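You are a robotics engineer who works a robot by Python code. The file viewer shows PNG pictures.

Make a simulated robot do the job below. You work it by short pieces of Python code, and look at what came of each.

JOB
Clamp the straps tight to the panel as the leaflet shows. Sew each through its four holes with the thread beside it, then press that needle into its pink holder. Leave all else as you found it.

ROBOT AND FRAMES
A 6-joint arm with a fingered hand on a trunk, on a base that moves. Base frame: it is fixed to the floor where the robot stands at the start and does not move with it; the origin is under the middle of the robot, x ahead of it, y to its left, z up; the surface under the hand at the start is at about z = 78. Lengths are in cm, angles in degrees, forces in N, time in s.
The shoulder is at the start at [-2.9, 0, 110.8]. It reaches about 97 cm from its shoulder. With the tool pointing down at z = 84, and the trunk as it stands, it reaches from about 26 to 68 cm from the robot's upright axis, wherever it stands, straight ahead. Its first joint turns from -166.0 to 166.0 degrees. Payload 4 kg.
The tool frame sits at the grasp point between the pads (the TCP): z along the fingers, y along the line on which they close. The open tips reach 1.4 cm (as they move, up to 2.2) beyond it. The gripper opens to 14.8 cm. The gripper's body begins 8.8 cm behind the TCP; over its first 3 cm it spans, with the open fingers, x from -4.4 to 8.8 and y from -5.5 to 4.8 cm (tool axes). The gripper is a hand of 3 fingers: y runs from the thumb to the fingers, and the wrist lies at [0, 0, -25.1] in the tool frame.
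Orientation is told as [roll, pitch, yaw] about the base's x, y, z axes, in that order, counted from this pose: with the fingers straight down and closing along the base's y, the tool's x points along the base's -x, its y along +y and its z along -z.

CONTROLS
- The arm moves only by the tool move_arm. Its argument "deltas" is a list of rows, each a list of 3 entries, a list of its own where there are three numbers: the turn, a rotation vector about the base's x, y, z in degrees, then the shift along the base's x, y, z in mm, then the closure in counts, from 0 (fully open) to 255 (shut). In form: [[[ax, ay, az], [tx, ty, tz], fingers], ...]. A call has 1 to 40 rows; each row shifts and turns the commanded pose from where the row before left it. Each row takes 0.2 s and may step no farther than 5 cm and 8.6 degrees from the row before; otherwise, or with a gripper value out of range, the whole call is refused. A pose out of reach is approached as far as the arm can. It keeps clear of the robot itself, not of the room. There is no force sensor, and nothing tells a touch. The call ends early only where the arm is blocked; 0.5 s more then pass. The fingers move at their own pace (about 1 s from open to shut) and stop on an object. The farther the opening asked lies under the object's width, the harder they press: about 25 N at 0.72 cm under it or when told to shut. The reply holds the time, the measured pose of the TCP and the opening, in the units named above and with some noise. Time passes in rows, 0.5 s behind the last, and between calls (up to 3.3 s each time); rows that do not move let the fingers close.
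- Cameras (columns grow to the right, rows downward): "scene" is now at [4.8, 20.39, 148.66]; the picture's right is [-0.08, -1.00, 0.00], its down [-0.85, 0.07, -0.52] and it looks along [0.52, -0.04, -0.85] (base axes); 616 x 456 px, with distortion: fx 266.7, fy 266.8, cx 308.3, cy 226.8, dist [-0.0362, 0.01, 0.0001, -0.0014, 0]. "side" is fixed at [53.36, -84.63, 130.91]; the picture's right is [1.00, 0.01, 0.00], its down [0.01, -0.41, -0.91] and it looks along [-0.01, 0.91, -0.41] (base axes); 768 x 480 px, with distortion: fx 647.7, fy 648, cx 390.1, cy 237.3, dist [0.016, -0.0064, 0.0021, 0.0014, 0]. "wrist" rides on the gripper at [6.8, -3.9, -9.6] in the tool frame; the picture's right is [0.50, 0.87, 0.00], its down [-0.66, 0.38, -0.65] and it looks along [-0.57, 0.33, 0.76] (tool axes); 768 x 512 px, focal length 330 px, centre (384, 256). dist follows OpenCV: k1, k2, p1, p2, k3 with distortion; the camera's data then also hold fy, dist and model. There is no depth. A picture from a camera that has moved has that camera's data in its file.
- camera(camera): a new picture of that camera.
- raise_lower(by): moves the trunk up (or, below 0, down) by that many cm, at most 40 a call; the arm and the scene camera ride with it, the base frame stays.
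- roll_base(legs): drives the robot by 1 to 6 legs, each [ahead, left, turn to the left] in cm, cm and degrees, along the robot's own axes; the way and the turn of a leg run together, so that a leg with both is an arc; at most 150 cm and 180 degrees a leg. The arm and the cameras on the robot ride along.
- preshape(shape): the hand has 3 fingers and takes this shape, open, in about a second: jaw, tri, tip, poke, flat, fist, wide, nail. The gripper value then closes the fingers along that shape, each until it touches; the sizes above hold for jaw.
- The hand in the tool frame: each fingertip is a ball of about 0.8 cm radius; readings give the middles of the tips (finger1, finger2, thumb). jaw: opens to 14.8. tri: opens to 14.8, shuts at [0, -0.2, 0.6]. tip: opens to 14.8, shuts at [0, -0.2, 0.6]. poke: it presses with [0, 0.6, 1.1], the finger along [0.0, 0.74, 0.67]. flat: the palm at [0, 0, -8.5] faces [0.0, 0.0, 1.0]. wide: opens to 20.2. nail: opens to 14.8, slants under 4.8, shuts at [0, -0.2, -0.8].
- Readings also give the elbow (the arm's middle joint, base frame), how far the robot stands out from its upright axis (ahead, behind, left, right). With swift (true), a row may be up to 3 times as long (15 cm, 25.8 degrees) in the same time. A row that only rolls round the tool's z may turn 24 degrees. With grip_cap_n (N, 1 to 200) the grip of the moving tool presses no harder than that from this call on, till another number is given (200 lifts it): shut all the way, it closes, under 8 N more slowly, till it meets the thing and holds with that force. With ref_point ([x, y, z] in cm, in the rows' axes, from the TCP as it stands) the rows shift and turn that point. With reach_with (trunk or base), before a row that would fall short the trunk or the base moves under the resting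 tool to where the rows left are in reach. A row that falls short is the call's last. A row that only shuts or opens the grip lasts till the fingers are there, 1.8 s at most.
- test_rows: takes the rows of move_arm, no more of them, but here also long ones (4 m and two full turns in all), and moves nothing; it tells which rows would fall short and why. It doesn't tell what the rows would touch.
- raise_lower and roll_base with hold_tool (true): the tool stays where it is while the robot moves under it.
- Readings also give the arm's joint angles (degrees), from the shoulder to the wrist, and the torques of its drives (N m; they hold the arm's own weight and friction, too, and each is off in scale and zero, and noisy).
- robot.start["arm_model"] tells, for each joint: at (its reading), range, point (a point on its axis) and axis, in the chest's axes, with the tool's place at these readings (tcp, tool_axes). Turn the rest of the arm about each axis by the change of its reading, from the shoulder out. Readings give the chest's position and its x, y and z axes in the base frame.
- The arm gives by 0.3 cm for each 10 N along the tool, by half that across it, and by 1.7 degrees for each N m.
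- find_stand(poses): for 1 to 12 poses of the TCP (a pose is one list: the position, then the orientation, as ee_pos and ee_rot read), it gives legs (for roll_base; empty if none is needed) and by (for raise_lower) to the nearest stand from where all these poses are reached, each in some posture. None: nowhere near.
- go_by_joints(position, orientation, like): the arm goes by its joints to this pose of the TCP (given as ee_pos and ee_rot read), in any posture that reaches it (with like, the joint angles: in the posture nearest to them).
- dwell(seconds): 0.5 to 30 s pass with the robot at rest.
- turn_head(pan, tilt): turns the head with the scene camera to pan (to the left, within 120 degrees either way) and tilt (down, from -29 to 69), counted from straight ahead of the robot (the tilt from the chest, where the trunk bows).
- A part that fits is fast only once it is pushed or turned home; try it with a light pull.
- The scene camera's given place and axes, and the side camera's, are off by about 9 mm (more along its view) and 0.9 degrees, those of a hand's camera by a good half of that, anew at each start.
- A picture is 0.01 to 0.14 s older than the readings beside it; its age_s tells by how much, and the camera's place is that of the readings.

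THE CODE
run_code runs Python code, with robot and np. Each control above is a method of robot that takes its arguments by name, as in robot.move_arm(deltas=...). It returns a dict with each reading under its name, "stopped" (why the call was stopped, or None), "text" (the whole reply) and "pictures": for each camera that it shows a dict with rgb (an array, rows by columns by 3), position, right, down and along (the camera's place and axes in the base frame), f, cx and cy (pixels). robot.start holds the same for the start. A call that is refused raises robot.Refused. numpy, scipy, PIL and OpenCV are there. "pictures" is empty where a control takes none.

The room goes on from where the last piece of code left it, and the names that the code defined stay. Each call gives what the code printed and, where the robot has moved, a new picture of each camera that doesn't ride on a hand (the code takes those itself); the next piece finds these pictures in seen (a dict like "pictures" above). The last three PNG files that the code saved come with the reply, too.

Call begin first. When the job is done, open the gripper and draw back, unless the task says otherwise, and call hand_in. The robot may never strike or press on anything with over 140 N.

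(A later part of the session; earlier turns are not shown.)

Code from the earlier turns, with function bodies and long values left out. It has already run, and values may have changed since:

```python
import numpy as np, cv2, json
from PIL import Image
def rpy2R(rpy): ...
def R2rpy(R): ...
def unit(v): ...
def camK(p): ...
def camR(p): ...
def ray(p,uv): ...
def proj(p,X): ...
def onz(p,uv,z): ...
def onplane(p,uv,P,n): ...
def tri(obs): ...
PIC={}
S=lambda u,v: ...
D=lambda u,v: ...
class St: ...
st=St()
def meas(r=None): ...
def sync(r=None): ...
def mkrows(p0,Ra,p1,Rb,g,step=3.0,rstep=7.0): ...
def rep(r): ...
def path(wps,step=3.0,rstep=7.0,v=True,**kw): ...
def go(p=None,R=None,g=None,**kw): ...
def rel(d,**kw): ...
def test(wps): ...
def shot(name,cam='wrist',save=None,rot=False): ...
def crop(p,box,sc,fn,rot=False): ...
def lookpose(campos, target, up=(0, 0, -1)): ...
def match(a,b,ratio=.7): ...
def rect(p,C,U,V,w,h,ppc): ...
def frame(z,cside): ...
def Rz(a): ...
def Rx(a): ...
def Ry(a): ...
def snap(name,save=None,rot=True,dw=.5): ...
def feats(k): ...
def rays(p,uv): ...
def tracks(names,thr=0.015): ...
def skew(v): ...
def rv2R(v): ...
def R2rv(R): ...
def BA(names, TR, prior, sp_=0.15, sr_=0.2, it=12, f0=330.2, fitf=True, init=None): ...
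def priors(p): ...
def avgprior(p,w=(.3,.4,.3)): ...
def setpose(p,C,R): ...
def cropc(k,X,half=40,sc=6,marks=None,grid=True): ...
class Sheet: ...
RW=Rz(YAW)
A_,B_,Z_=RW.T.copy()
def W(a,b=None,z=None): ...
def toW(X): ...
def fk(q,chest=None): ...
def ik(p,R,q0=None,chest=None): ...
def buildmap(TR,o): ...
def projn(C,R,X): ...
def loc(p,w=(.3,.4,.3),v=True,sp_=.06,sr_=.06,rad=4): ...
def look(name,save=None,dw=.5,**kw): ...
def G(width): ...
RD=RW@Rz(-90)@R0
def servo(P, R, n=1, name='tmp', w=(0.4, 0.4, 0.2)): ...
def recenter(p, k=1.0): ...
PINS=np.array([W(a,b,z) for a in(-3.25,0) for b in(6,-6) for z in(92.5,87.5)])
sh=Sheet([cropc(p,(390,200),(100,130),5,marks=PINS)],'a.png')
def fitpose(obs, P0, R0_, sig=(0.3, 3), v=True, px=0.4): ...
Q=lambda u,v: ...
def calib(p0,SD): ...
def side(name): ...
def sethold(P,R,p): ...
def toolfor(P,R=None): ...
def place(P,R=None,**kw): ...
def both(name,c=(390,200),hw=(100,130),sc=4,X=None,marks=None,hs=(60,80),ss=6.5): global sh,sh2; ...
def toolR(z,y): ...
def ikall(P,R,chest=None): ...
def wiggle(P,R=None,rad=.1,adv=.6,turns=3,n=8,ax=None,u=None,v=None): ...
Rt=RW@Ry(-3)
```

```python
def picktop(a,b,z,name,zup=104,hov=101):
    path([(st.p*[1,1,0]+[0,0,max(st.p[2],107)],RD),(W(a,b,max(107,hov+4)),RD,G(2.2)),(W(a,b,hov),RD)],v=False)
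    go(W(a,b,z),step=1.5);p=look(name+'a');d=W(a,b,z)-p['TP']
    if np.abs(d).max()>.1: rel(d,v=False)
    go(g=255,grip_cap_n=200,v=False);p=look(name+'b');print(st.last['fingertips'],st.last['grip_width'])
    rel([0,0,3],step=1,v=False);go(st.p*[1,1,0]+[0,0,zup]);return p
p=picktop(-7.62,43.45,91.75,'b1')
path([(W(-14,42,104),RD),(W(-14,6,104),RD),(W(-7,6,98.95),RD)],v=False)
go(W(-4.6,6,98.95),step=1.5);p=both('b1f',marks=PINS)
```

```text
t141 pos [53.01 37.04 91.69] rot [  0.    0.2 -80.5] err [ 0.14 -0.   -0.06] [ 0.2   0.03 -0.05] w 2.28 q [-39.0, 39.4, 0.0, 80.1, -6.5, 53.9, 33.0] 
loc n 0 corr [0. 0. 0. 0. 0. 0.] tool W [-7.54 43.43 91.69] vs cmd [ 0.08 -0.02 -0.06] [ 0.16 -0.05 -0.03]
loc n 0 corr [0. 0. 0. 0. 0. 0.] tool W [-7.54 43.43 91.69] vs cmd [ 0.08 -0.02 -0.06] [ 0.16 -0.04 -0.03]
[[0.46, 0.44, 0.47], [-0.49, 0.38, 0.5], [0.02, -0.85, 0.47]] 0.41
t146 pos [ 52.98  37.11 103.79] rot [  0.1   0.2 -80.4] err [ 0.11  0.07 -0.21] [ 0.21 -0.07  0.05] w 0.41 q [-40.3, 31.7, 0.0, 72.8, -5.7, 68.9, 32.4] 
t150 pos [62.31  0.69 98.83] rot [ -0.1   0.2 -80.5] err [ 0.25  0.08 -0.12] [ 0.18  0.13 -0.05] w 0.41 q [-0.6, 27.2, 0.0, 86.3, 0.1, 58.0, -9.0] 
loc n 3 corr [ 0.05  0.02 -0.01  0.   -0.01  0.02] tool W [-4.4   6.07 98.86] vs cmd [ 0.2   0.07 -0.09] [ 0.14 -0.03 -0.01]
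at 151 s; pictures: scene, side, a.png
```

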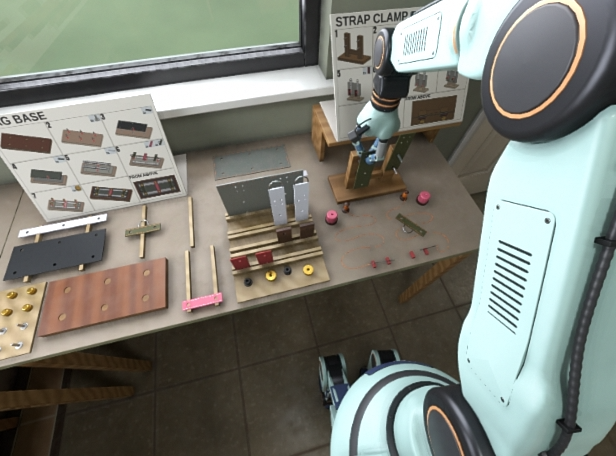

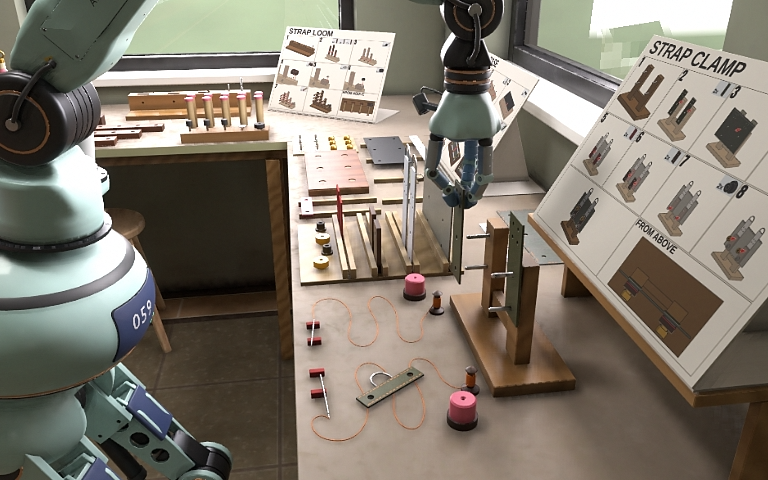

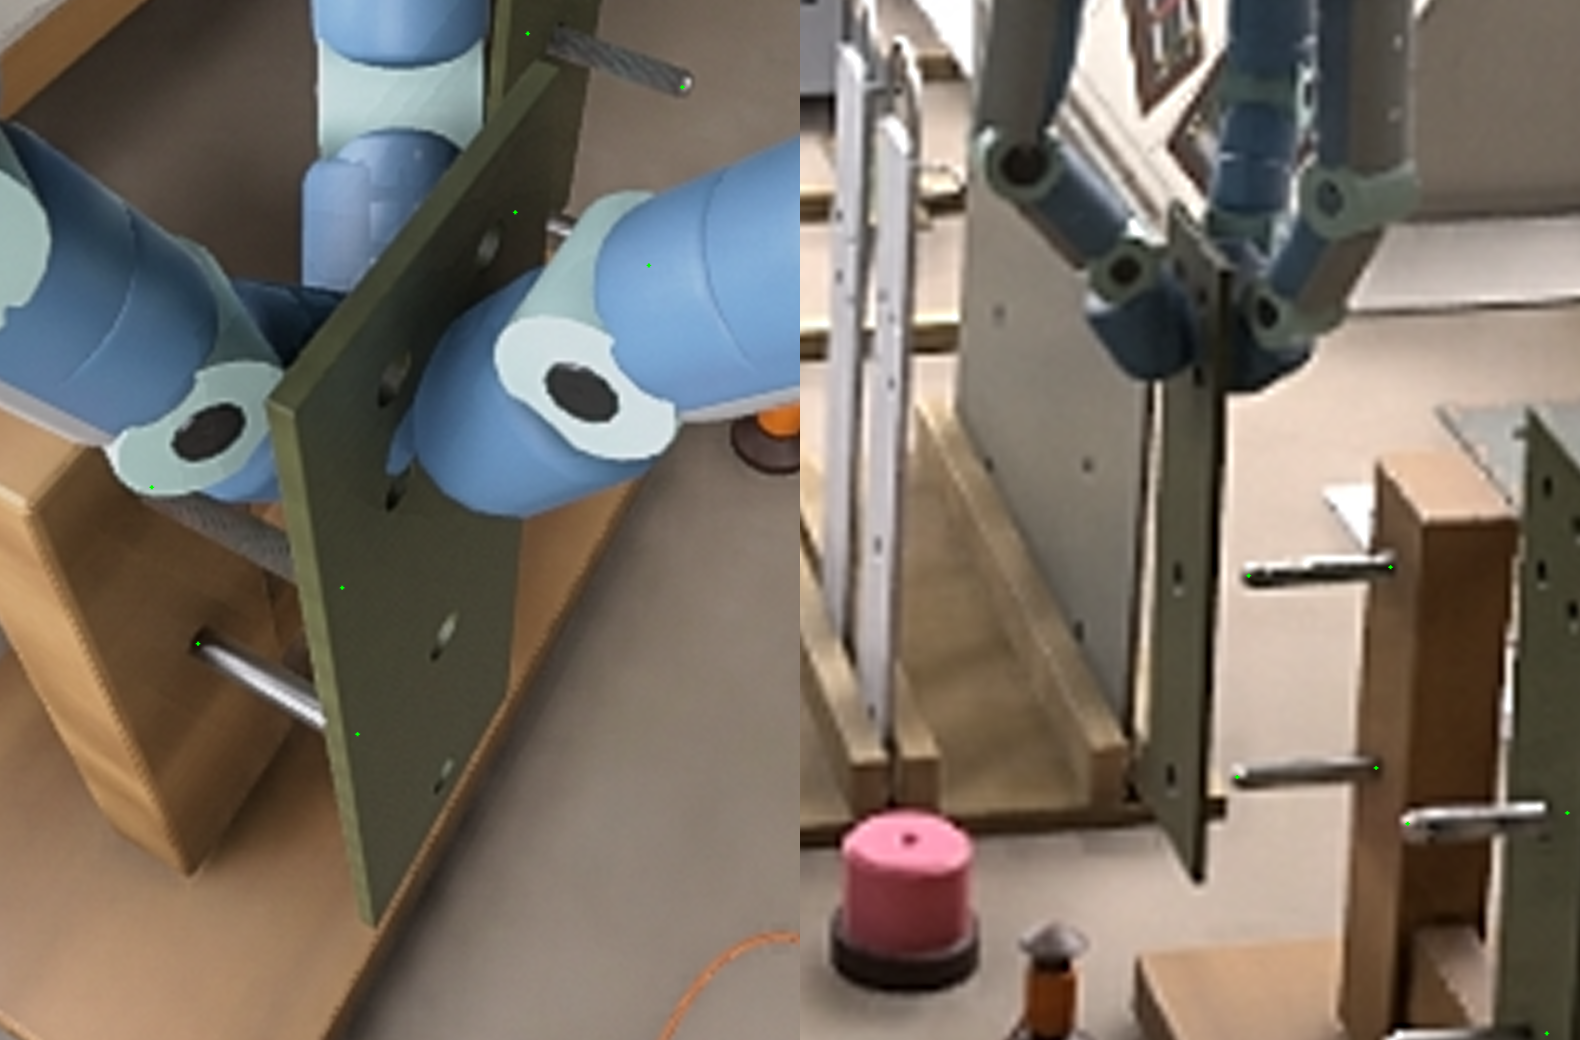

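```python
obs=[((0,2.3,7.9),sh(296,411)),((0,-2.3,7.9),sh(563,72)),((0,2.3,-6.7),sh(377,928)),((0,0,0),sh(445,637)),((0,0,-5),sh(444,777)),((0,.9,6.78),sh(395,379)),((0,-.9,6.78),sh(488,246)),((0,0,0),sh(1178,576)),((0,0,-5),sh(1170,777)),((0,-2.3,-6.7),sh(1194,881))]
P,R=fitpose(obs,W(-4.7,6,92.4),RW);sethold(P,R,PIC['b1f'])
Rt=RW@Ry(-1.5)
place(W(-4.2,6,92.47),Rt,v=False);place(W(-3.65,6,92.47),Rt,step=.3,v=False);wiggle(W(-3.65,6,92.47),Rt,adv=.8);wiggle(W(-2.85,6,92.48),Rt,rad=.07,adv=.5,turns=2);both('b1g',marks=PINS,sc=3,ss=5)
```

```text
pose W [-4.85  5.98 92.63] rot W [-0.71  0.18 -0.26] sd [0.02 0.02 0.04 0.23 0.19 0.32] res [-0.0, -1.3, 0.2, -0.1, 0.6, -2.2, 0.1, 0.4, -0.2, 0.6, 0.2, 0.8, -0.5, 0.2, 0.1, -0.2, -0.3, 0.1, -0.7, 1.7]
t157 pos [64.09  0.99 98.62] rot [  1.6   0.7 -80.3] err [ 0.23  0.14 -0.18] [-0.02  0.08 -0.12] w 0.41 q [-0.5, 29.0, 0.0, 83.4, 1.0, 57.6, -9.6] 
t161 pos [64.65  0.95 98.75] rot [  1.6   0.7 -80.4] err [ 0.3   0.01 -0.06] [-0.02  0.08 -0.22] w 0.41 q [-0.6, 29.6, 0.0, 82.1, 1.0, 58.3, -9.5] 
loc n 4 corr [ 0.02 -0.   -0.01 -0.   -0.01  0.01] tool W [-2.07  5.93 98.75] vs cmd [ 0.22 -0.01 -0.06] [ 0.01  0.04 -0.17]
at 161 s; pictures: scene, side, a.png
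```

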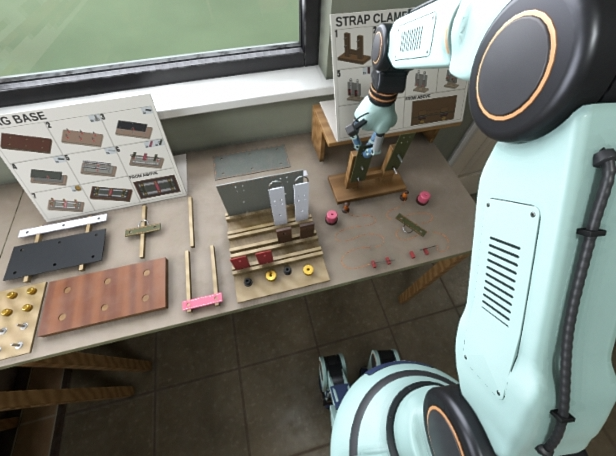

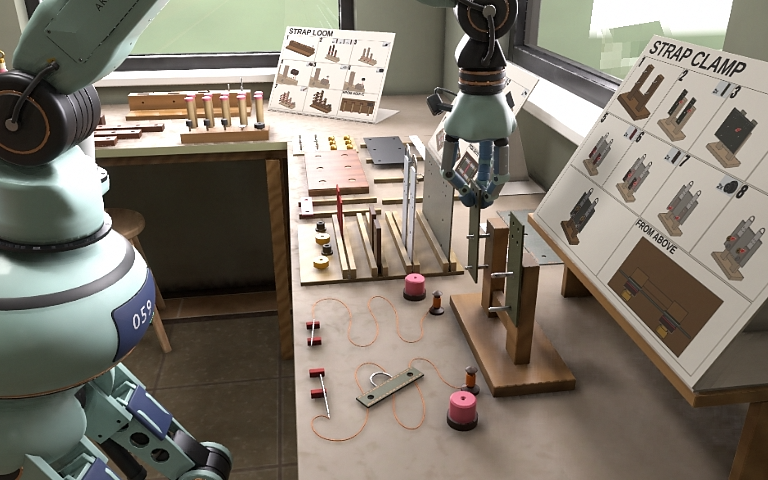

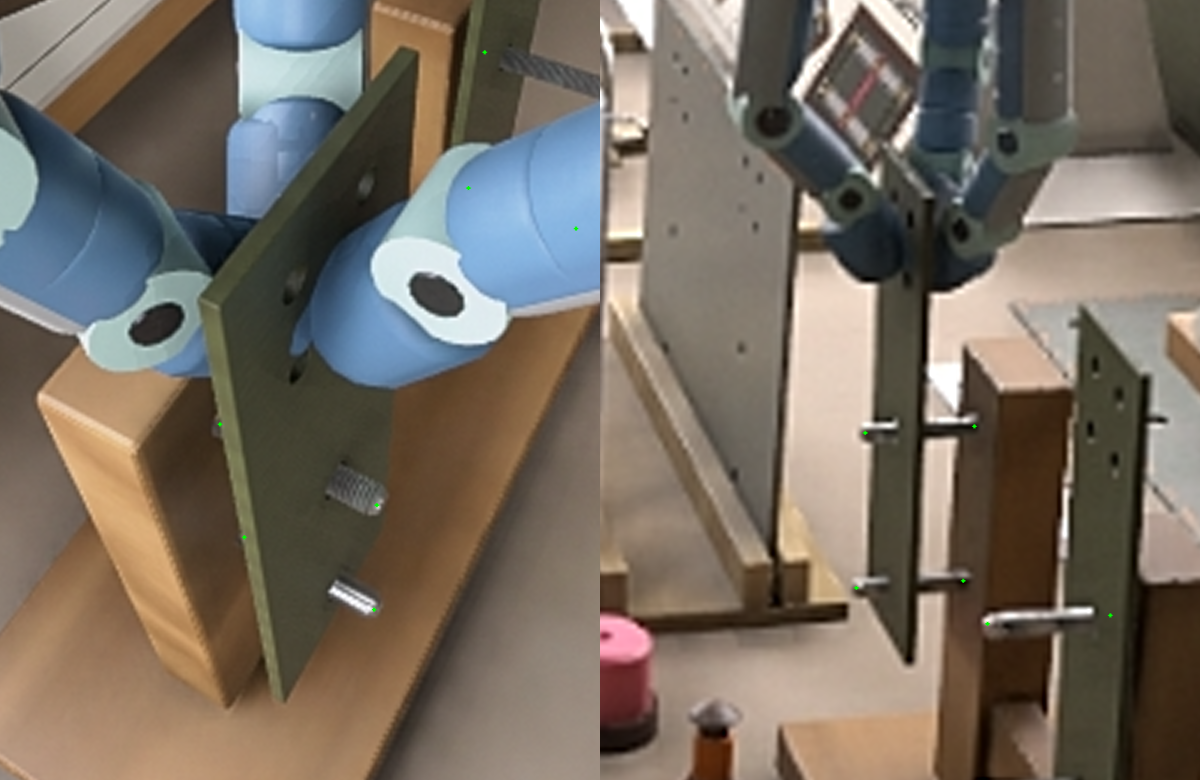

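```python
wiggle(W(-2.35,6,92.52),Rt,rad=.04,adv=2.05,turns=2);go(g=G(2.2),v=False);rel([0,0,5],v=False);both('b1m',X=W(-1,0,94),marks=PINS,sc=3,ss=5);Image.open('a.png').save('b.png')
p=picktop(-1.05,33.95,93.2,'pn',zup=105,hov=102)
path([(W(-5,33,105),RD),(W(-6,0,105),RD),(W(-6,0,99.95),RD)],v=False)
go(W(-4.8,0,99.95),step=1.5);p=both('pnf',marks=PINS,c=(400,190),hw=(160,185),sc=3,hs=(50,80),ss=6.5)
```

```text
t165 pos [66.56  1.33 98.75] rot [  1.6   0.7 -80.4] err [ 0.19  0.05 -0.1 ] [-0.02  0.08 -0.22] w 0.41 q [-0.9, 32.8, 0.0, 76.3, 0.9, 60.9, -9.1] 
loc n 16 corr [ 0.05  0.12  0.01  0.04 -0.01  0.03] tool W [ -0.05   6.19 103.66] vs cmd [ 0.18  0.25 -0.19] [ 0.04  0.01 -0.16]
t172 pos [61.33 28.72 93.05] rot [ -0.1   0.1 -80.5] err [ 0.41 -0.04 -0.15] [ 0.08  0.12 -0.05] w 2.3 q [-28.1, 41.2, 0.0, 72.2, -4.5, 59.2, 20.7] 
loc n 0 corr [0. 0. 0. 0. 0. 0.] tool W [-0.77 33.87 93.13] vs cmd [ 0.28 -0.08 -0.07] [ 0.08 -0.03 -0.05]
loc n 0 corr [0. 0. 0. 0. 0. 0.] tool W [-1.05 33.95 93.16] vs cmd [ 0.29 -0.09 -0.11] [ 0.09  0.02 -0.04]
[[0.54, 0.42, 0.52], [-0.62, 0.37, 0.38], [-0.05, -0.92, 0.55]] 0.3
t178 pos [ 60.97  28.92 104.8 ] rot [  0.    0.1 -80.5] err [ 0.34  0.12 -0.2 ] [ 0.1   0.02 -0.05] w 0.32 q [-29.3, 34.4, 0.0, 64.6, -4.2, 73.5, 20.6] 
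t182 pos [62.95 -5.4  99.82] rot [ -0.1   0.1 -80.5] err [ 0.09 -0.06 -0.13] [ 0.08  0.12 -0.05] w 0.31 q [5.7, 28.1, 0.0, 83.0, 1.0, 60.5, -15.7] 
loc n 10 corr [ 0.06  0.06 -0.08  0.06 -0.03  0.05] tool W [-4.61  0.02 99.77] vs cmd [ 0.19  0.02 -0.18] [ 0.11 -0.04  0.02]
at 182 s; pictures: scene, side, b.png, a.png
```

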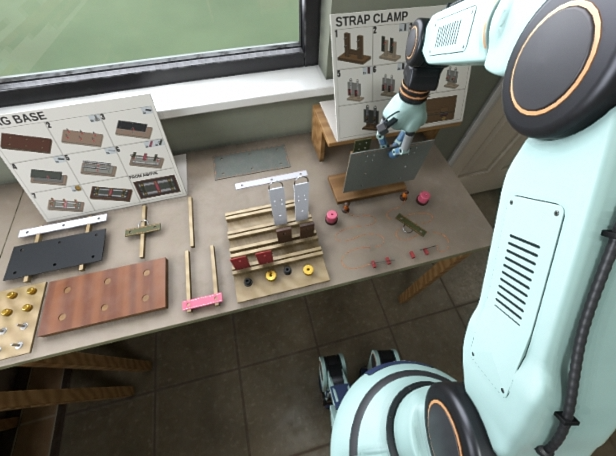

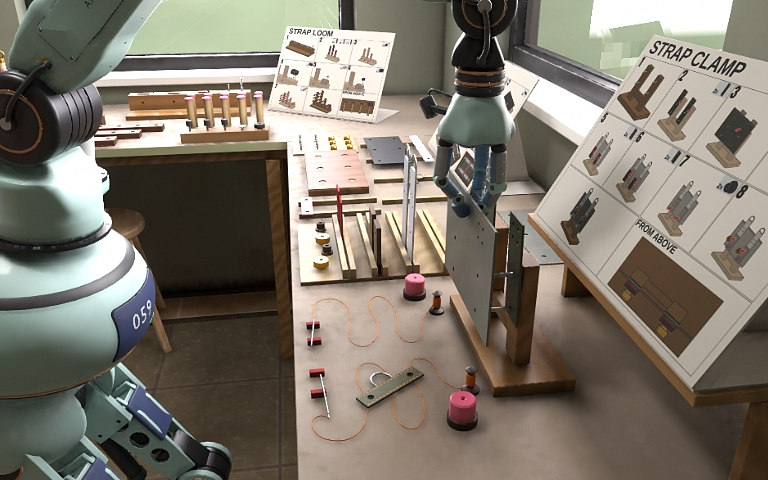

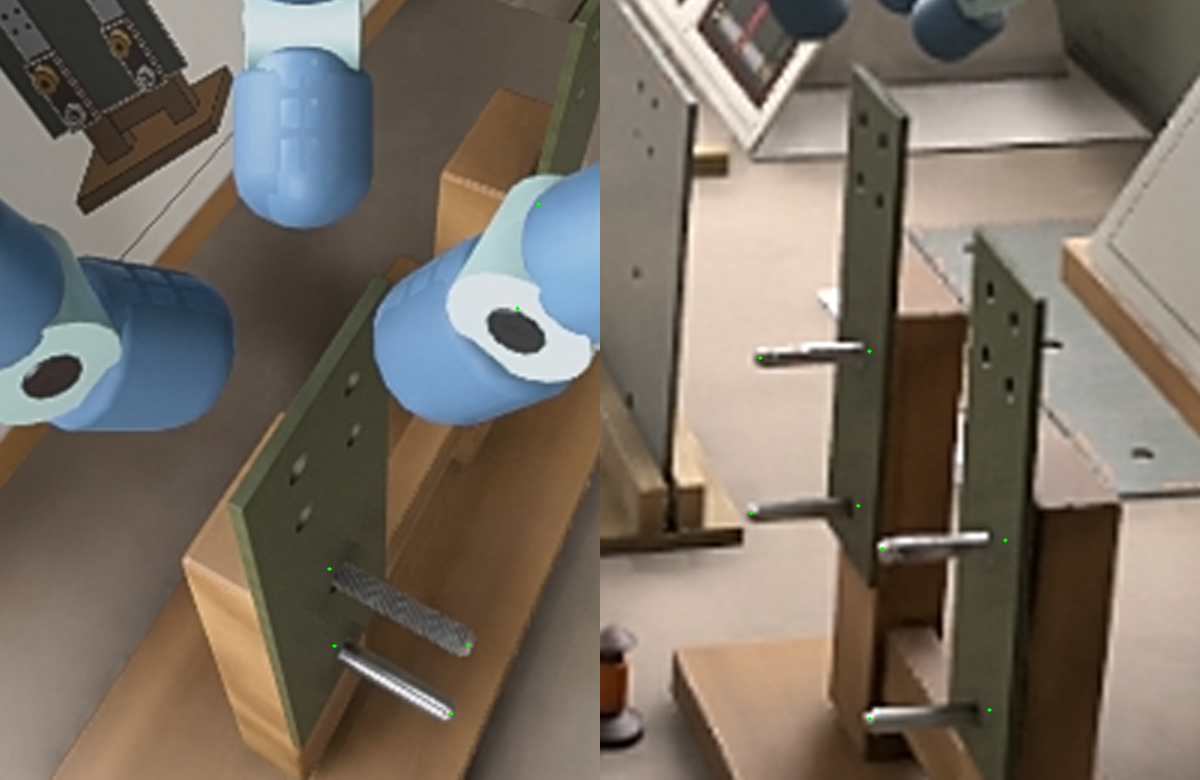

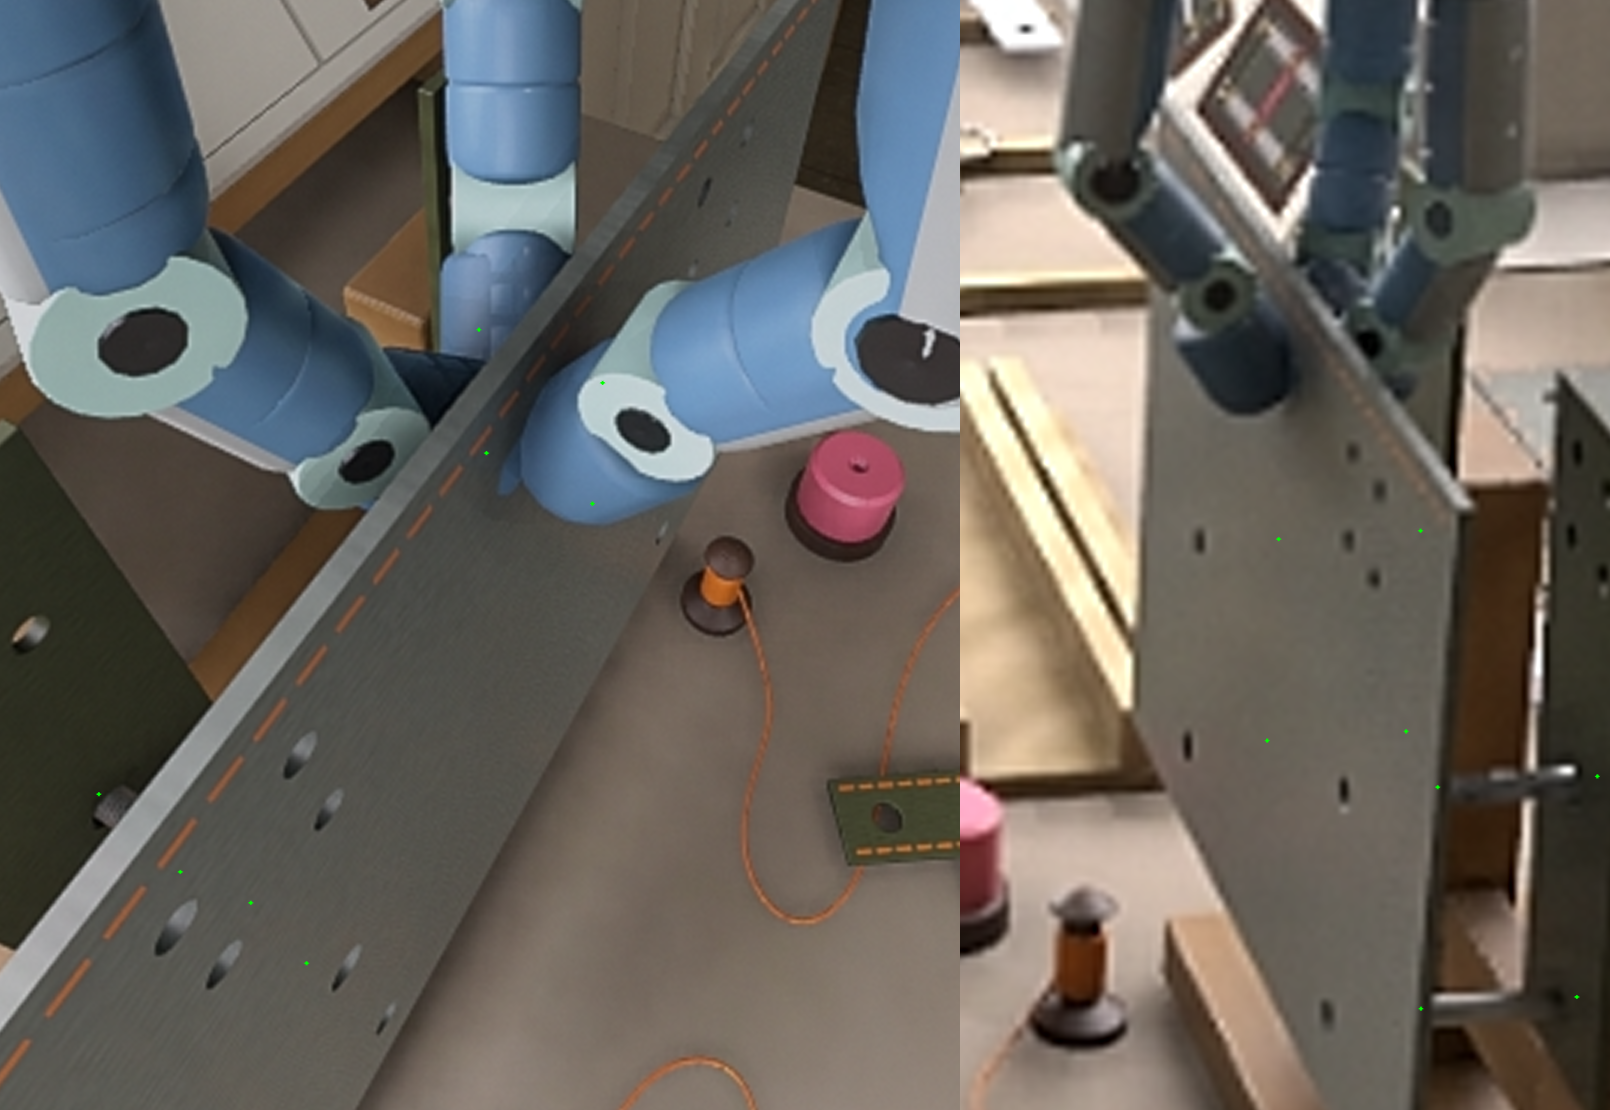

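```python
obs=[((0,6.9,6.8),sh(175,927)),((0,5.1,6.8),sh(299,755)),((0,6.9,5),sh(224,964)),((0,5.1,5),sh(328,809)),((0,6,0),sh(346,967)),((0,6,-5),sh(386,1018)),((0,-6,-5),sh(661,533)),((0,-5.1,6.8),sh(704,191)),((0,-6.9,6.8),sh(747,136)),
((0,6,0),sh(1199,541)),((0,6,-5),sh(1188,745)),((0,-6,0),sh(1344,791)),((0,-6,-5),sh(1327,1014)),((0,-5.1,6.8),sh(1353,451)),((0,-6.9,6.8),sh(1379,489)),((0,-5.1,5),sh(1348,540)),((0,-6.9,5),sh(1374,577))]
P,R=fitpose(obs,W(-4.9,0,92.4),RW);sethold(P,R,PIC['pnf'])
Rt=RW@Ry(-1.5)
place(W(-4.2,0,92.48),Rt,v=False);place(W(-3.65,0,92.48),Rt,step=.3,v=False);wiggle(W(-3.65,0,92.48),Rt,adv=.8);wiggle(W(-2.85,0,92.48),Rt,rad=.07,adv=.4,turns=2);both('png',marks=PINS,c=(400,190),hw=(160,185),sc=2.5,hs=(50,80),ss=5)
```

```text
pose W [-5.12 -0.03 92.55] rot W [-0.1   0.45 -0.48] sd [0.01 0.01 0.02 0.08 0.08 0.07] res [-0.1, -0.0, -0.1, 0.1, 0.3, -0.0, -0.1, -0.0, 0.1, -0.1, 0.0, 0.2, 0.0, -0.1, 0.1, -0.5, 0.1, 1.0, -0.1, 0.2, -0.1, -0.1, -0.2, 0.0, -0.1, -0.1, 0.1, 0.2, 0.1, 0.0, -0.1, -0.2, -0.2, -0.0]
t189 pos [65.12 -4.99 99.79] rot [  1.9   0.1 -80. ] err [ 0.27 -0.01 -0.1 ] [ 0.01  0.05 -0.03] w 0.36 q [5.3, 29.9, 0.0, 79.8, 1.5, 60.1, -15.9] 
t192 pos [65.47 -4.98 99.71] rot [  2.    0.1 -80. ] err [ 0.23 -0.06 -0.18] [ 0.03 -0.05 -0.03] w 0.36 q [5.3, 30.5, 0.0, 78.9, 1.5, 60.4, -15.9] 
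loc n 7 corr [ 0.03  0.04 -0.05  0.04  0.01  0.01] tool W [-2.19 -0.02 99.72] vs cmd [ 0.19 -0.04 -0.17] [ 0.04  0.02 -0.04]
at 193 s; pictures: scene, side, a.png
```

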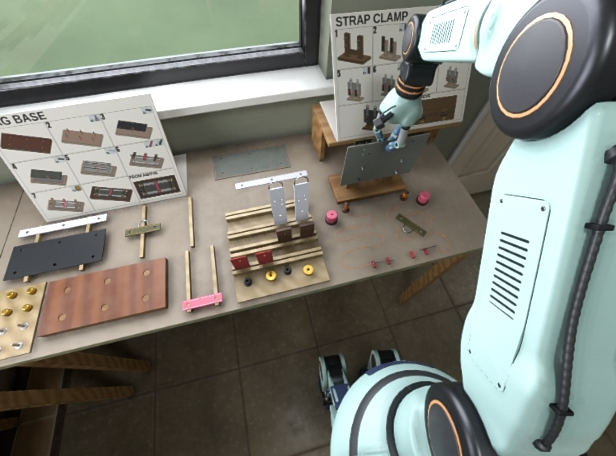

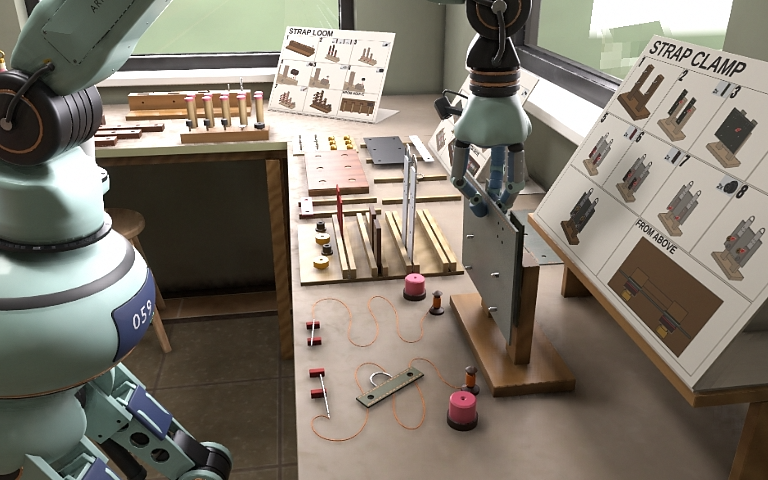

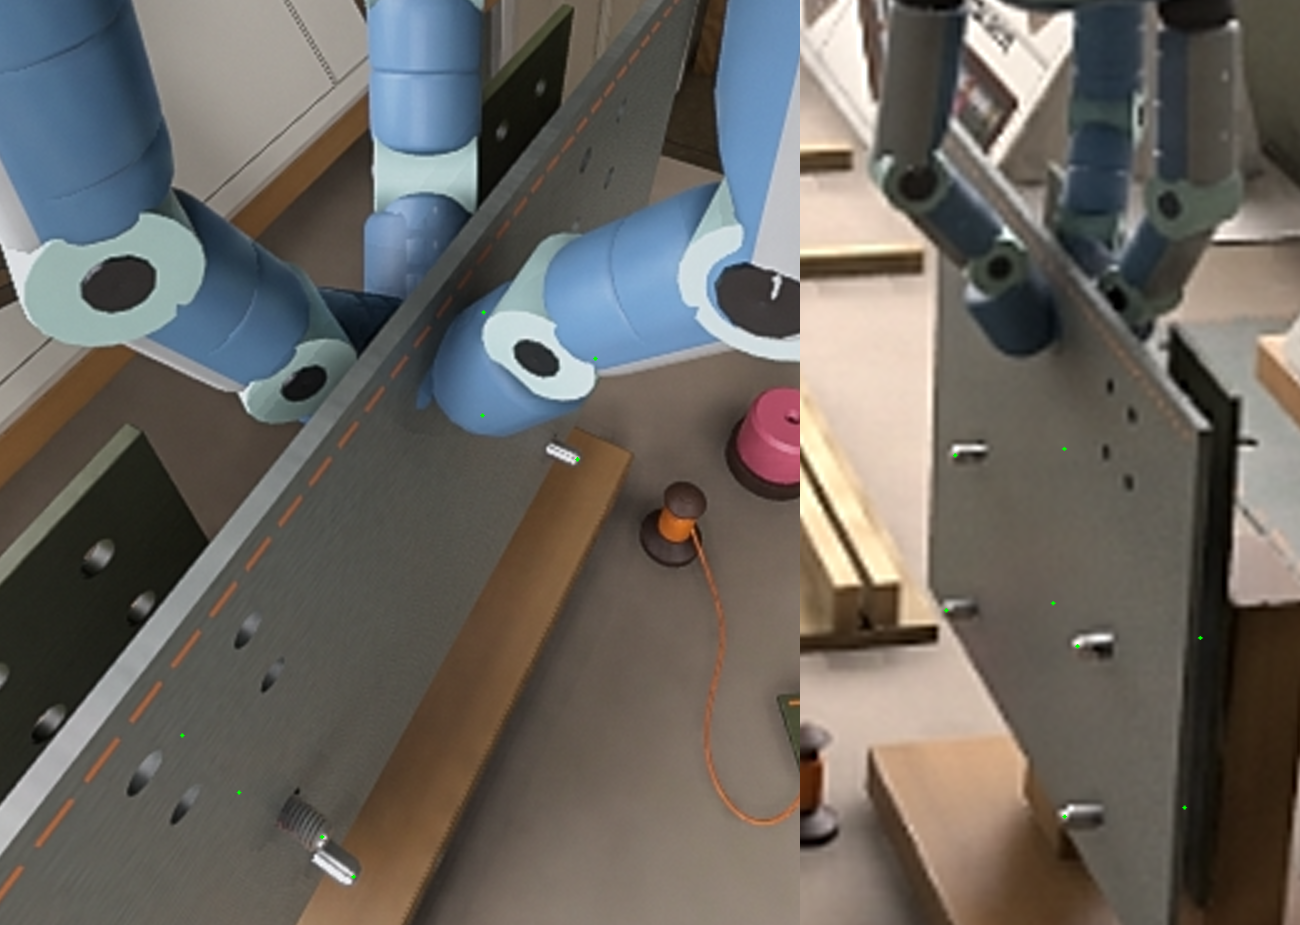

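```python
wiggle(W(-2.45,0,92.52),Rt,rad=.04,adv=1.9,turns=2);go(g=G(1.6),v=False);rel([0,0,5],v=False);p=both('pnm',X=W(-1,0,94),marks=PINS,sc=3,ss=5);Image.open('a.png').save('b.png')
recenter(p,.8)
p=picktop(-7.5,24.58,96.15,'s2',zup=104,hov=103)
path([(W(-8,-6,104),RD),(W(-7,-6,103.35),RD)],v=False)
go(W(-4.7,-6,103.35),step=1.5);p=both('s2f',marks=PINS,c=(390,190),hw=(90,130),sc=4,hs=(50,80),ss=6,X=W(-4,-6,96))
```

```text
t196 pos [67.33 -4.72 99.71] rot [  1.9   0.1 -80. ] err [ 0.21 -0.12 -0.22] [ 0.01  0.05 -0.03] w 0.33 q [4.8, 33.4, 0.0, 73.5, 1.4, 63.0, -15.2] 
loc n 10 corr [ 0.03  0.02 -0.04  0.02  0.03 -0.01] tool W [ -0.34  -0.01 104.8 ] vs cmd [ 0.15 -0.03 -0.13] [ 0.03  0.02 -0.08]
t203 pos [56.23 18.44 96.17] rot [  0.1  -0.1 -80.6] err [ 0.11 -0.01  0.02] [-0.08 -0.12 -0.15] w 2.32 q [-21.0, 25.9, 0.0, 94.5, -3.9, 51.6, 13.8] 
loc n 5 corr [ 0.02  0.01 -0.    0.06 -0.05 -0.01] tool W [-7.38 24.59 96.21] vs cmd [0.12 0.01 0.06] [ 0.03 -0.22 -0.15]
loc n 3 corr [ 0.02 -0.   -0.01  0.05 -0.04 -0.01] tool W [-7.57 24.64 96.09] vs cmd [ 0.05  0.07 -0.  ] [ 0.03 -0.16 -0.12]
[[0.48, 0.42, 0.42], [-0.54, 0.23, 0.43], [-0.02, -0.87, 0.52]] 0.39
t208 pos [ 56.06  18.36 103.85] rot [ -0.1   0.2 -80.7] err [ 0.06 -0.06 -0.15] [ 0.18  0.13 -0.25] w 0.39 q [-21.3, 20.3, 0.0, 89.9, -3.2, 62.1, 13.2] 
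t211 pos [ 64.02 -11.37 103.36] rot [ -0.2   0.1 -80.7] err [ 0.07 -0.13  0.01] [ 0.07  0.21 -0.25] w 0.39 q [11.7, 29.3, 0.0, 74.9, 1.9, 67.8, -21.7] 
loc n 21 corr [ 0.08  0.01 -0.03 -0.01  0.06  0.03] tool W [ -4.6   -6.06 103.34] vs cmd [ 0.1  -0.06 -0.01] [ 0.15  0.17 -0.12]
at 212 s; pictures: scene, side, b.png, a.png
```

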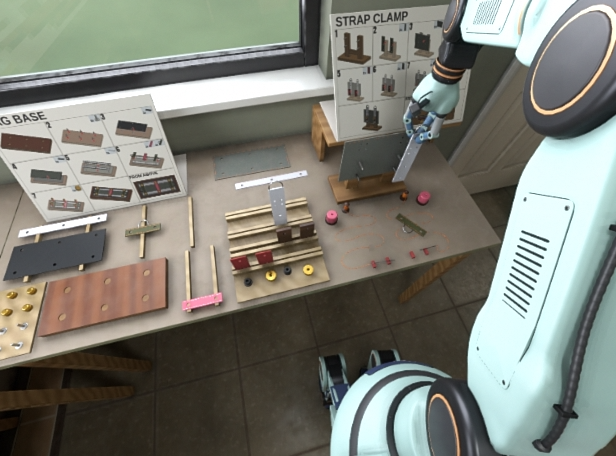

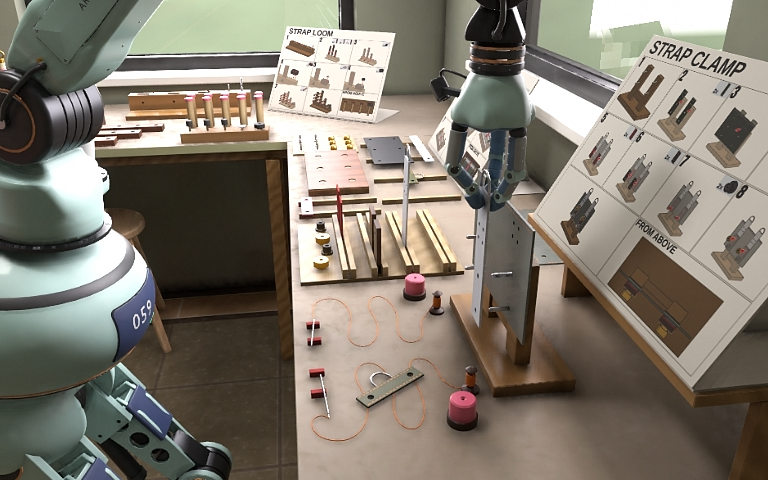

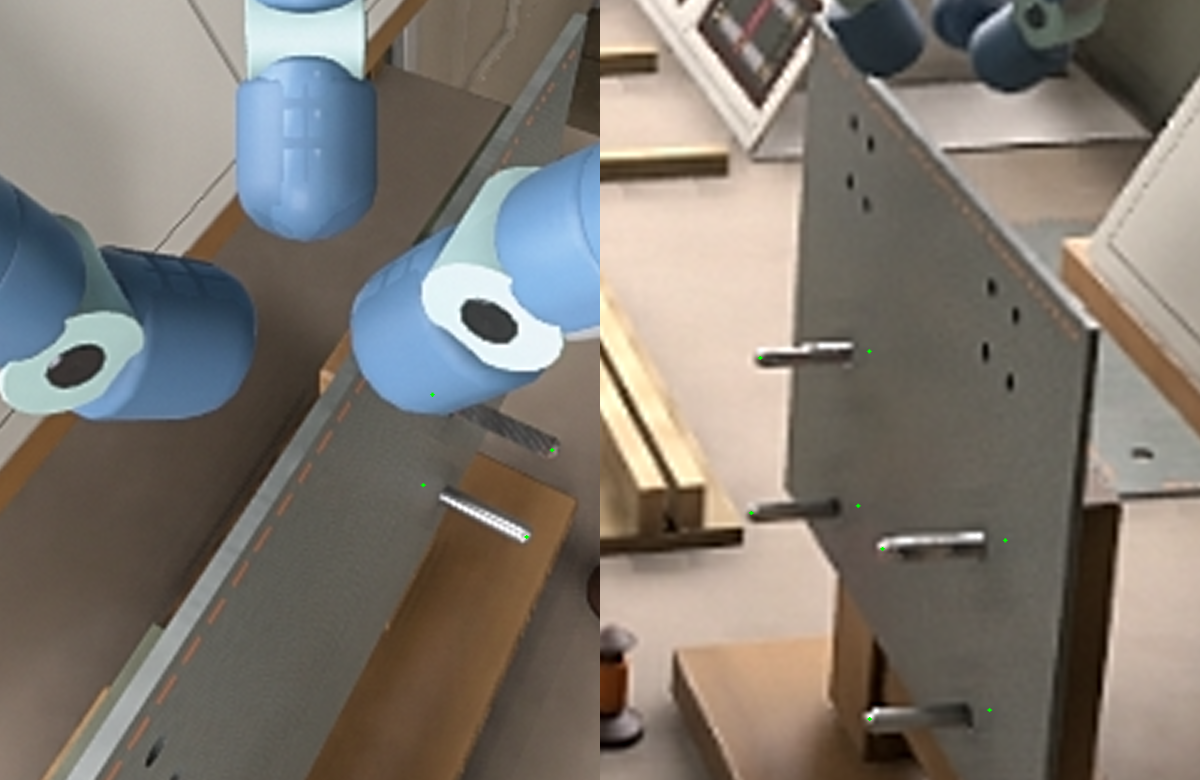

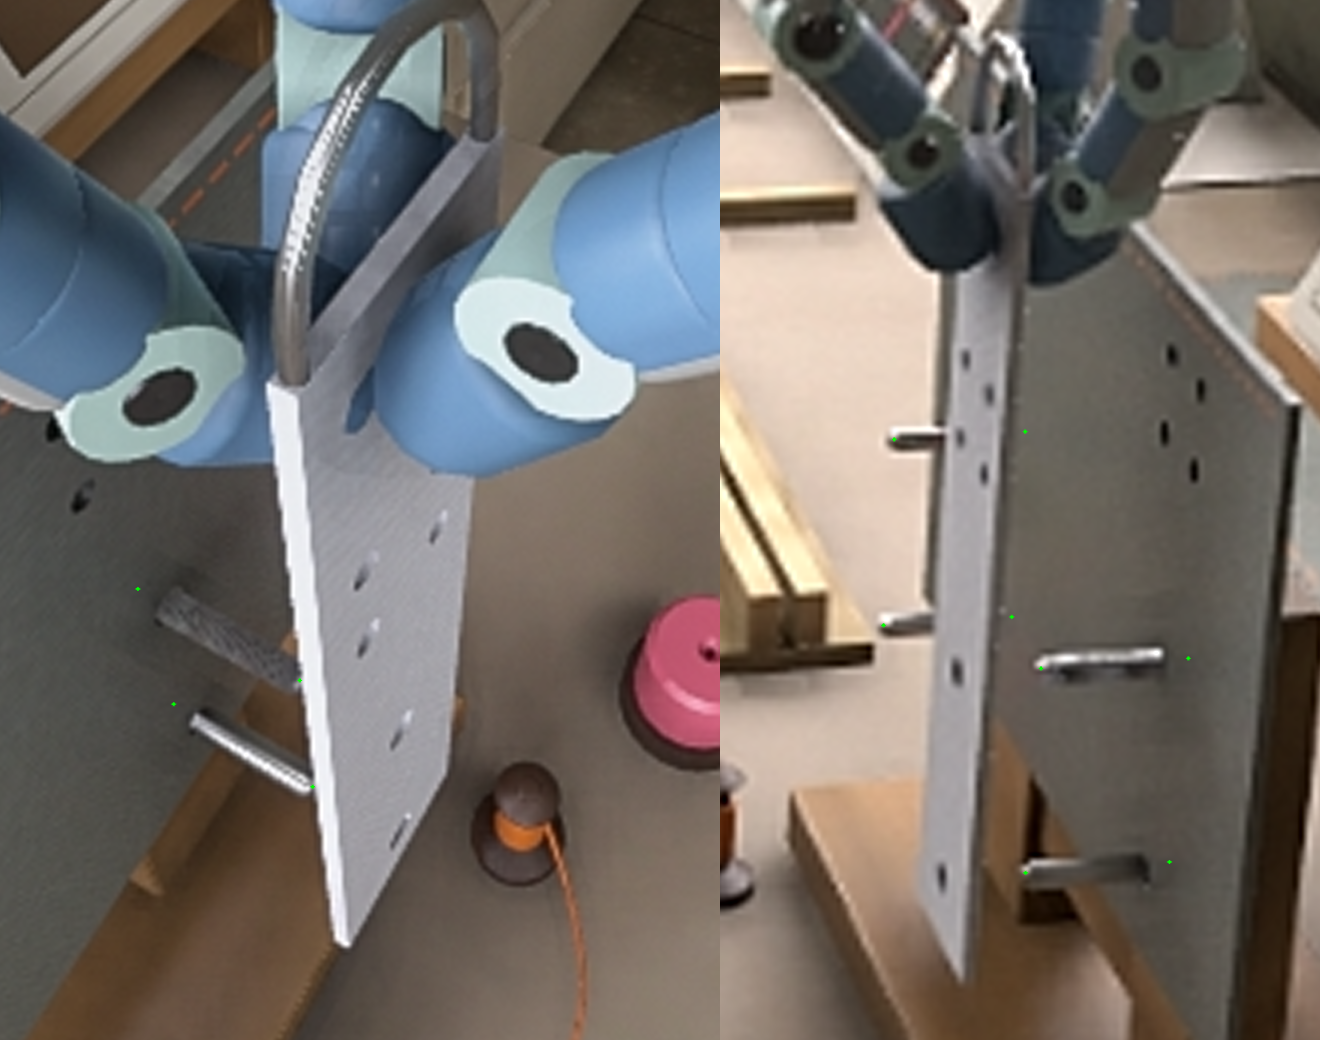

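```python
obs=[((0,1.9,11.5),sh(300,397)),((0,-1.9,11.5),sh(501,137)),((0,1.9,-6.7),sh(349,948)),((0,-1.9,-6.7),sh(448,770)),((0,0,0),sh(402,729)),((0,0,-5),sh(401,831)),((0,.9,6.8),sh(366,569)),((0,-.9,6.8),sh(438,526)),((0,.9,5),sh(369,637)),
((0,0,0),sh(956,672)),((0,0,-5),sh(941,877)),((0,.9,6.8),sh(966,358)),((0,-.9,6.8),sh(989,392)),((0,.9,5),sh(961,437)),((0,-.9,5),sh(984,473))]
obs=[o_ for i,o_ in enumerate(obs) if i!=7]+[((0,-.9,5),sh(438,526))]
P,R=fitpose(obs,W(-5,-6,92.4),RW);sethold(P,R,PIC['s2f'])
```

```text
pose W [-5.1  -6.11 92.61] rot W [-0.04  0.26 -0.46] sd [0.01 0.01 0.02 0.11 0.11 0.49] res [0.6, -0.4, -0.6, 3.1, -0.3, -0.4, 0.4, -0.7, -0.1, 0.3, 0.0, 0.3, -0.2, -0.1, -0.0, -0.1, 0.2, -0.1, 0.3, -0.0, 0.1, 0.0, 0.3, 0.1, 0.0, 0.2, 0.1, 0.1, -0.0, -0.0]
at 212 s; pictures: none, as the robot has not moved
```

```python
def puton(b,tilt=-1.5,z=92.47,a0=-3.6):
    Rt=RW@Ry(tilt)
    place(W(a0-.6,b,z),Rt,v=False);place(W(a0,b,z),Rt,step=.3,v=False);wiggle(W(a0,b,z),Rt,adv=.8);wiggle(W(a0+.8,b,z),Rt,rad=.07,adv=.4,turns=2)
puton(-6);both('s2g',marks=PINS,sc=3,ss=5,X=W(-3,-6,95))
```

```text
t218 pos [ 66.1  -10.87 103.2 ] rot [  1.7   0.3 -80.1] err [ 0.22 -0.06 -0.02] [ 0.26  0.11 -0.11] w 0.39 q [11.1, 31.0, 0.0, 72.0, 2.6, 67.1, -21.9] 
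t222 pos [ 66.56 -10.81 103.2 ] rot [  1.7   0.3 -80.1] err [ 0.28 -0.07 -0.02] [ 0.26  0.11 -0.11] w 0.39 q [11.0, 31.8, 0.0, 70.7, 2.6, 67.6, -21.7] 
loc n 20 corr [ 0.04  0.03 -0.06  0.01 -0.04  0.05] tool W [ -2.13  -5.91 103.15] vs cmd [ 0.19 -0.02 -0.07] [ 0.16 -0.01 -0.05]
at 222 s; pictures: scene, side, a.png
```

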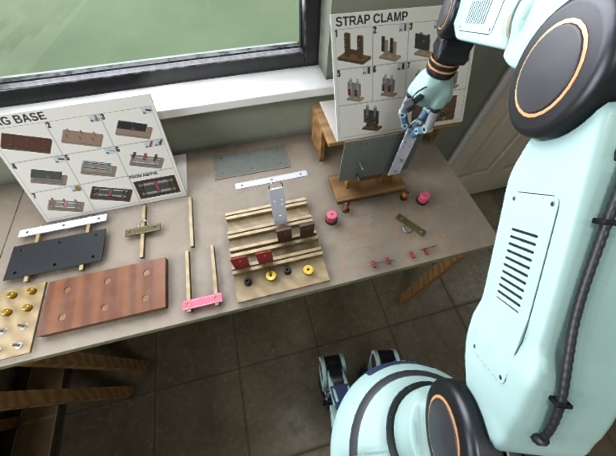

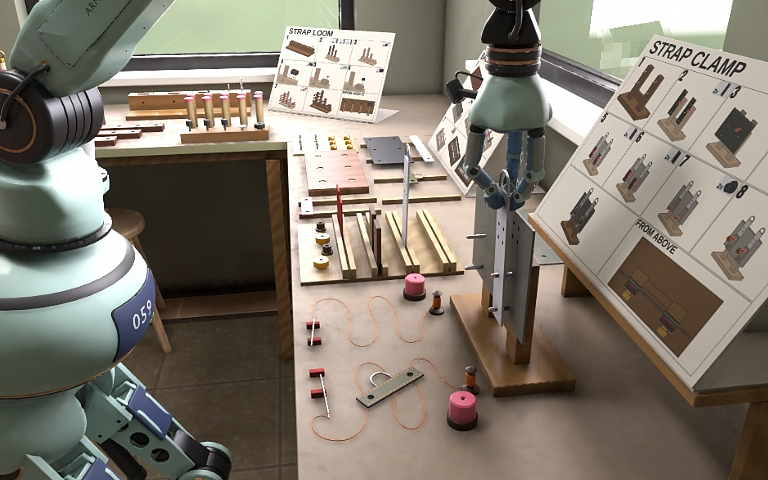

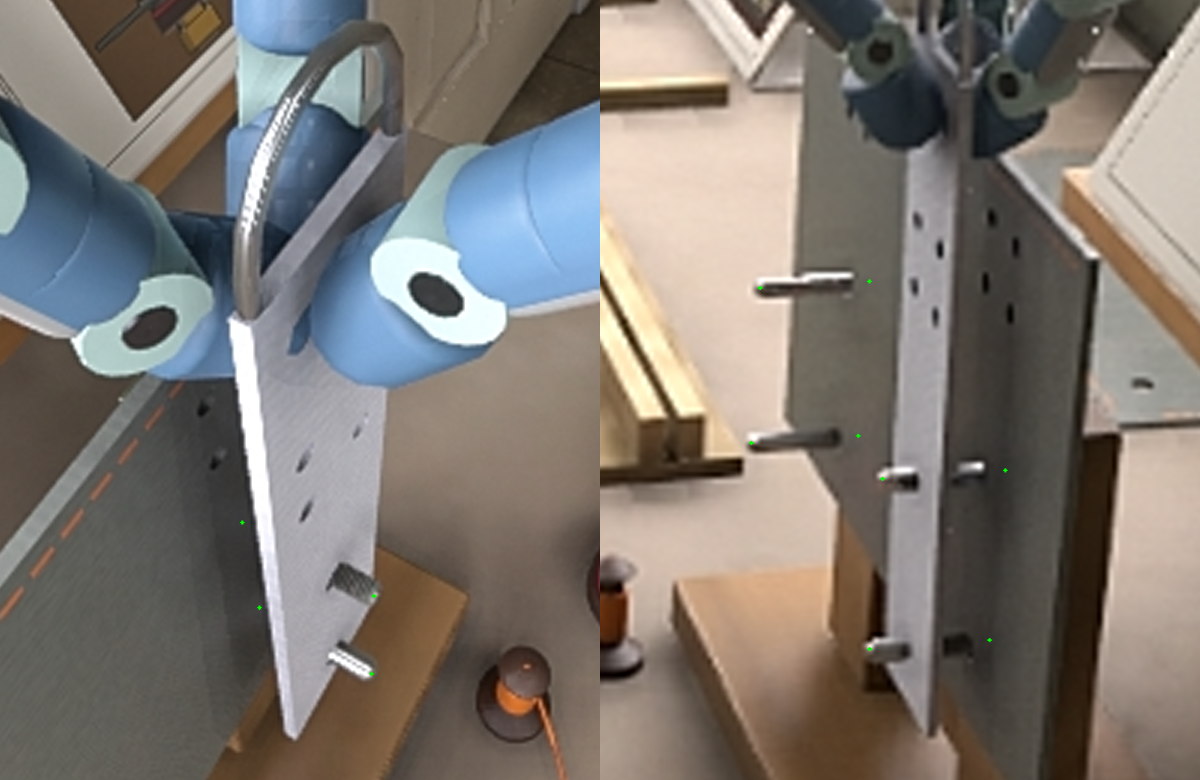

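```python
Rt=RW@Ry(-1.5)
wiggle(W(-2.4,-6,92.52),Rt,rad=.04,adv=1.45,turns=2);go(g=G(2),v=False);rel([0,0,7.5],v=False);go(W(-7,0,111),RD,v=False)
p=picktop(-7.5,30.88,96.15,'s1',zup=106,hov=103)
path([(W(-8,6,106),RD),(W(-7,6,103.25),RD)],v=False)
go(W(-4.7,6,103.25),step=1.5);p=both('s1f',marks=PINS,c=(390,190),hw=(90,130),sc=4,hs=(50,80),ss=6,X=W(-4,6,95))
```

```text
t226 pos [ 67.9  -10.57 103.22] rot [  1.7   0.3 -80.1] err [ 0.19 -0.07 -0.05] [ 0.26  0.11 -0.11] w 0.39 q [10.5, 34.1, 0.0, 66.3, 2.5, 69.7, -21.1] 
t233 pos [55.07 24.75 96.  ] rot [ -0.1   0.1 -80.4] err [-0.    0.09 -0.15] [0.08 0.12 0.05] w 2.25 q [-27.6, 28.5, 0.0, 90.9, -4.7, 53.2, 20.6] 
loc n 5 corr [-0.01  0.   -0.03  0.07 -0.03 -0.  ] tool W [-7.46 30.96 96.07] vs cmd [ 0.04  0.08 -0.08] [0.21 0.01 0.04]
loc n 6 corr [ 0.01  0.04 -0.01  0.08 -0.01 -0.02] tool W [-7.4  30.99 96.07] vs cmd [ 0.1   0.11 -0.08] [0.22 0.03 0.02]
[[0.53, 0.32, 0.44], [-0.54, 0.29, 0.51], [0.0, -1.01, 0.53]] 0.49
t238 pos [ 55.36  24.62 105.89] rot [  0.    0.2 -80.4] err [ 0.29 -0.04 -0.11] [0.2  0.03 0.05] w 0.49 q [-28.1, 22.3, 0.0, 83.9, -4.1, 66.3, 19.9] 
t241 pos [ 61.98   0.39 103.38] rot [ -0.2   0.2 -80.4] err [ 0.02 -0.2   0.13] [0.16 0.23 0.05] w 0.49 q [-0.4, 24.0, 0.0, 83.8, 0.1, 63.8, -9.3] 
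loc n 8 corr [ 0.03 -0.02 -0.04  0.05 -0.04  0.  ] tool W [ -4.72   5.87 103.26] vs cmd [-0.02 -0.13  0.01] [0.18 0.02 0.05]
at 241 s; pictures: scene, side, a.png
```

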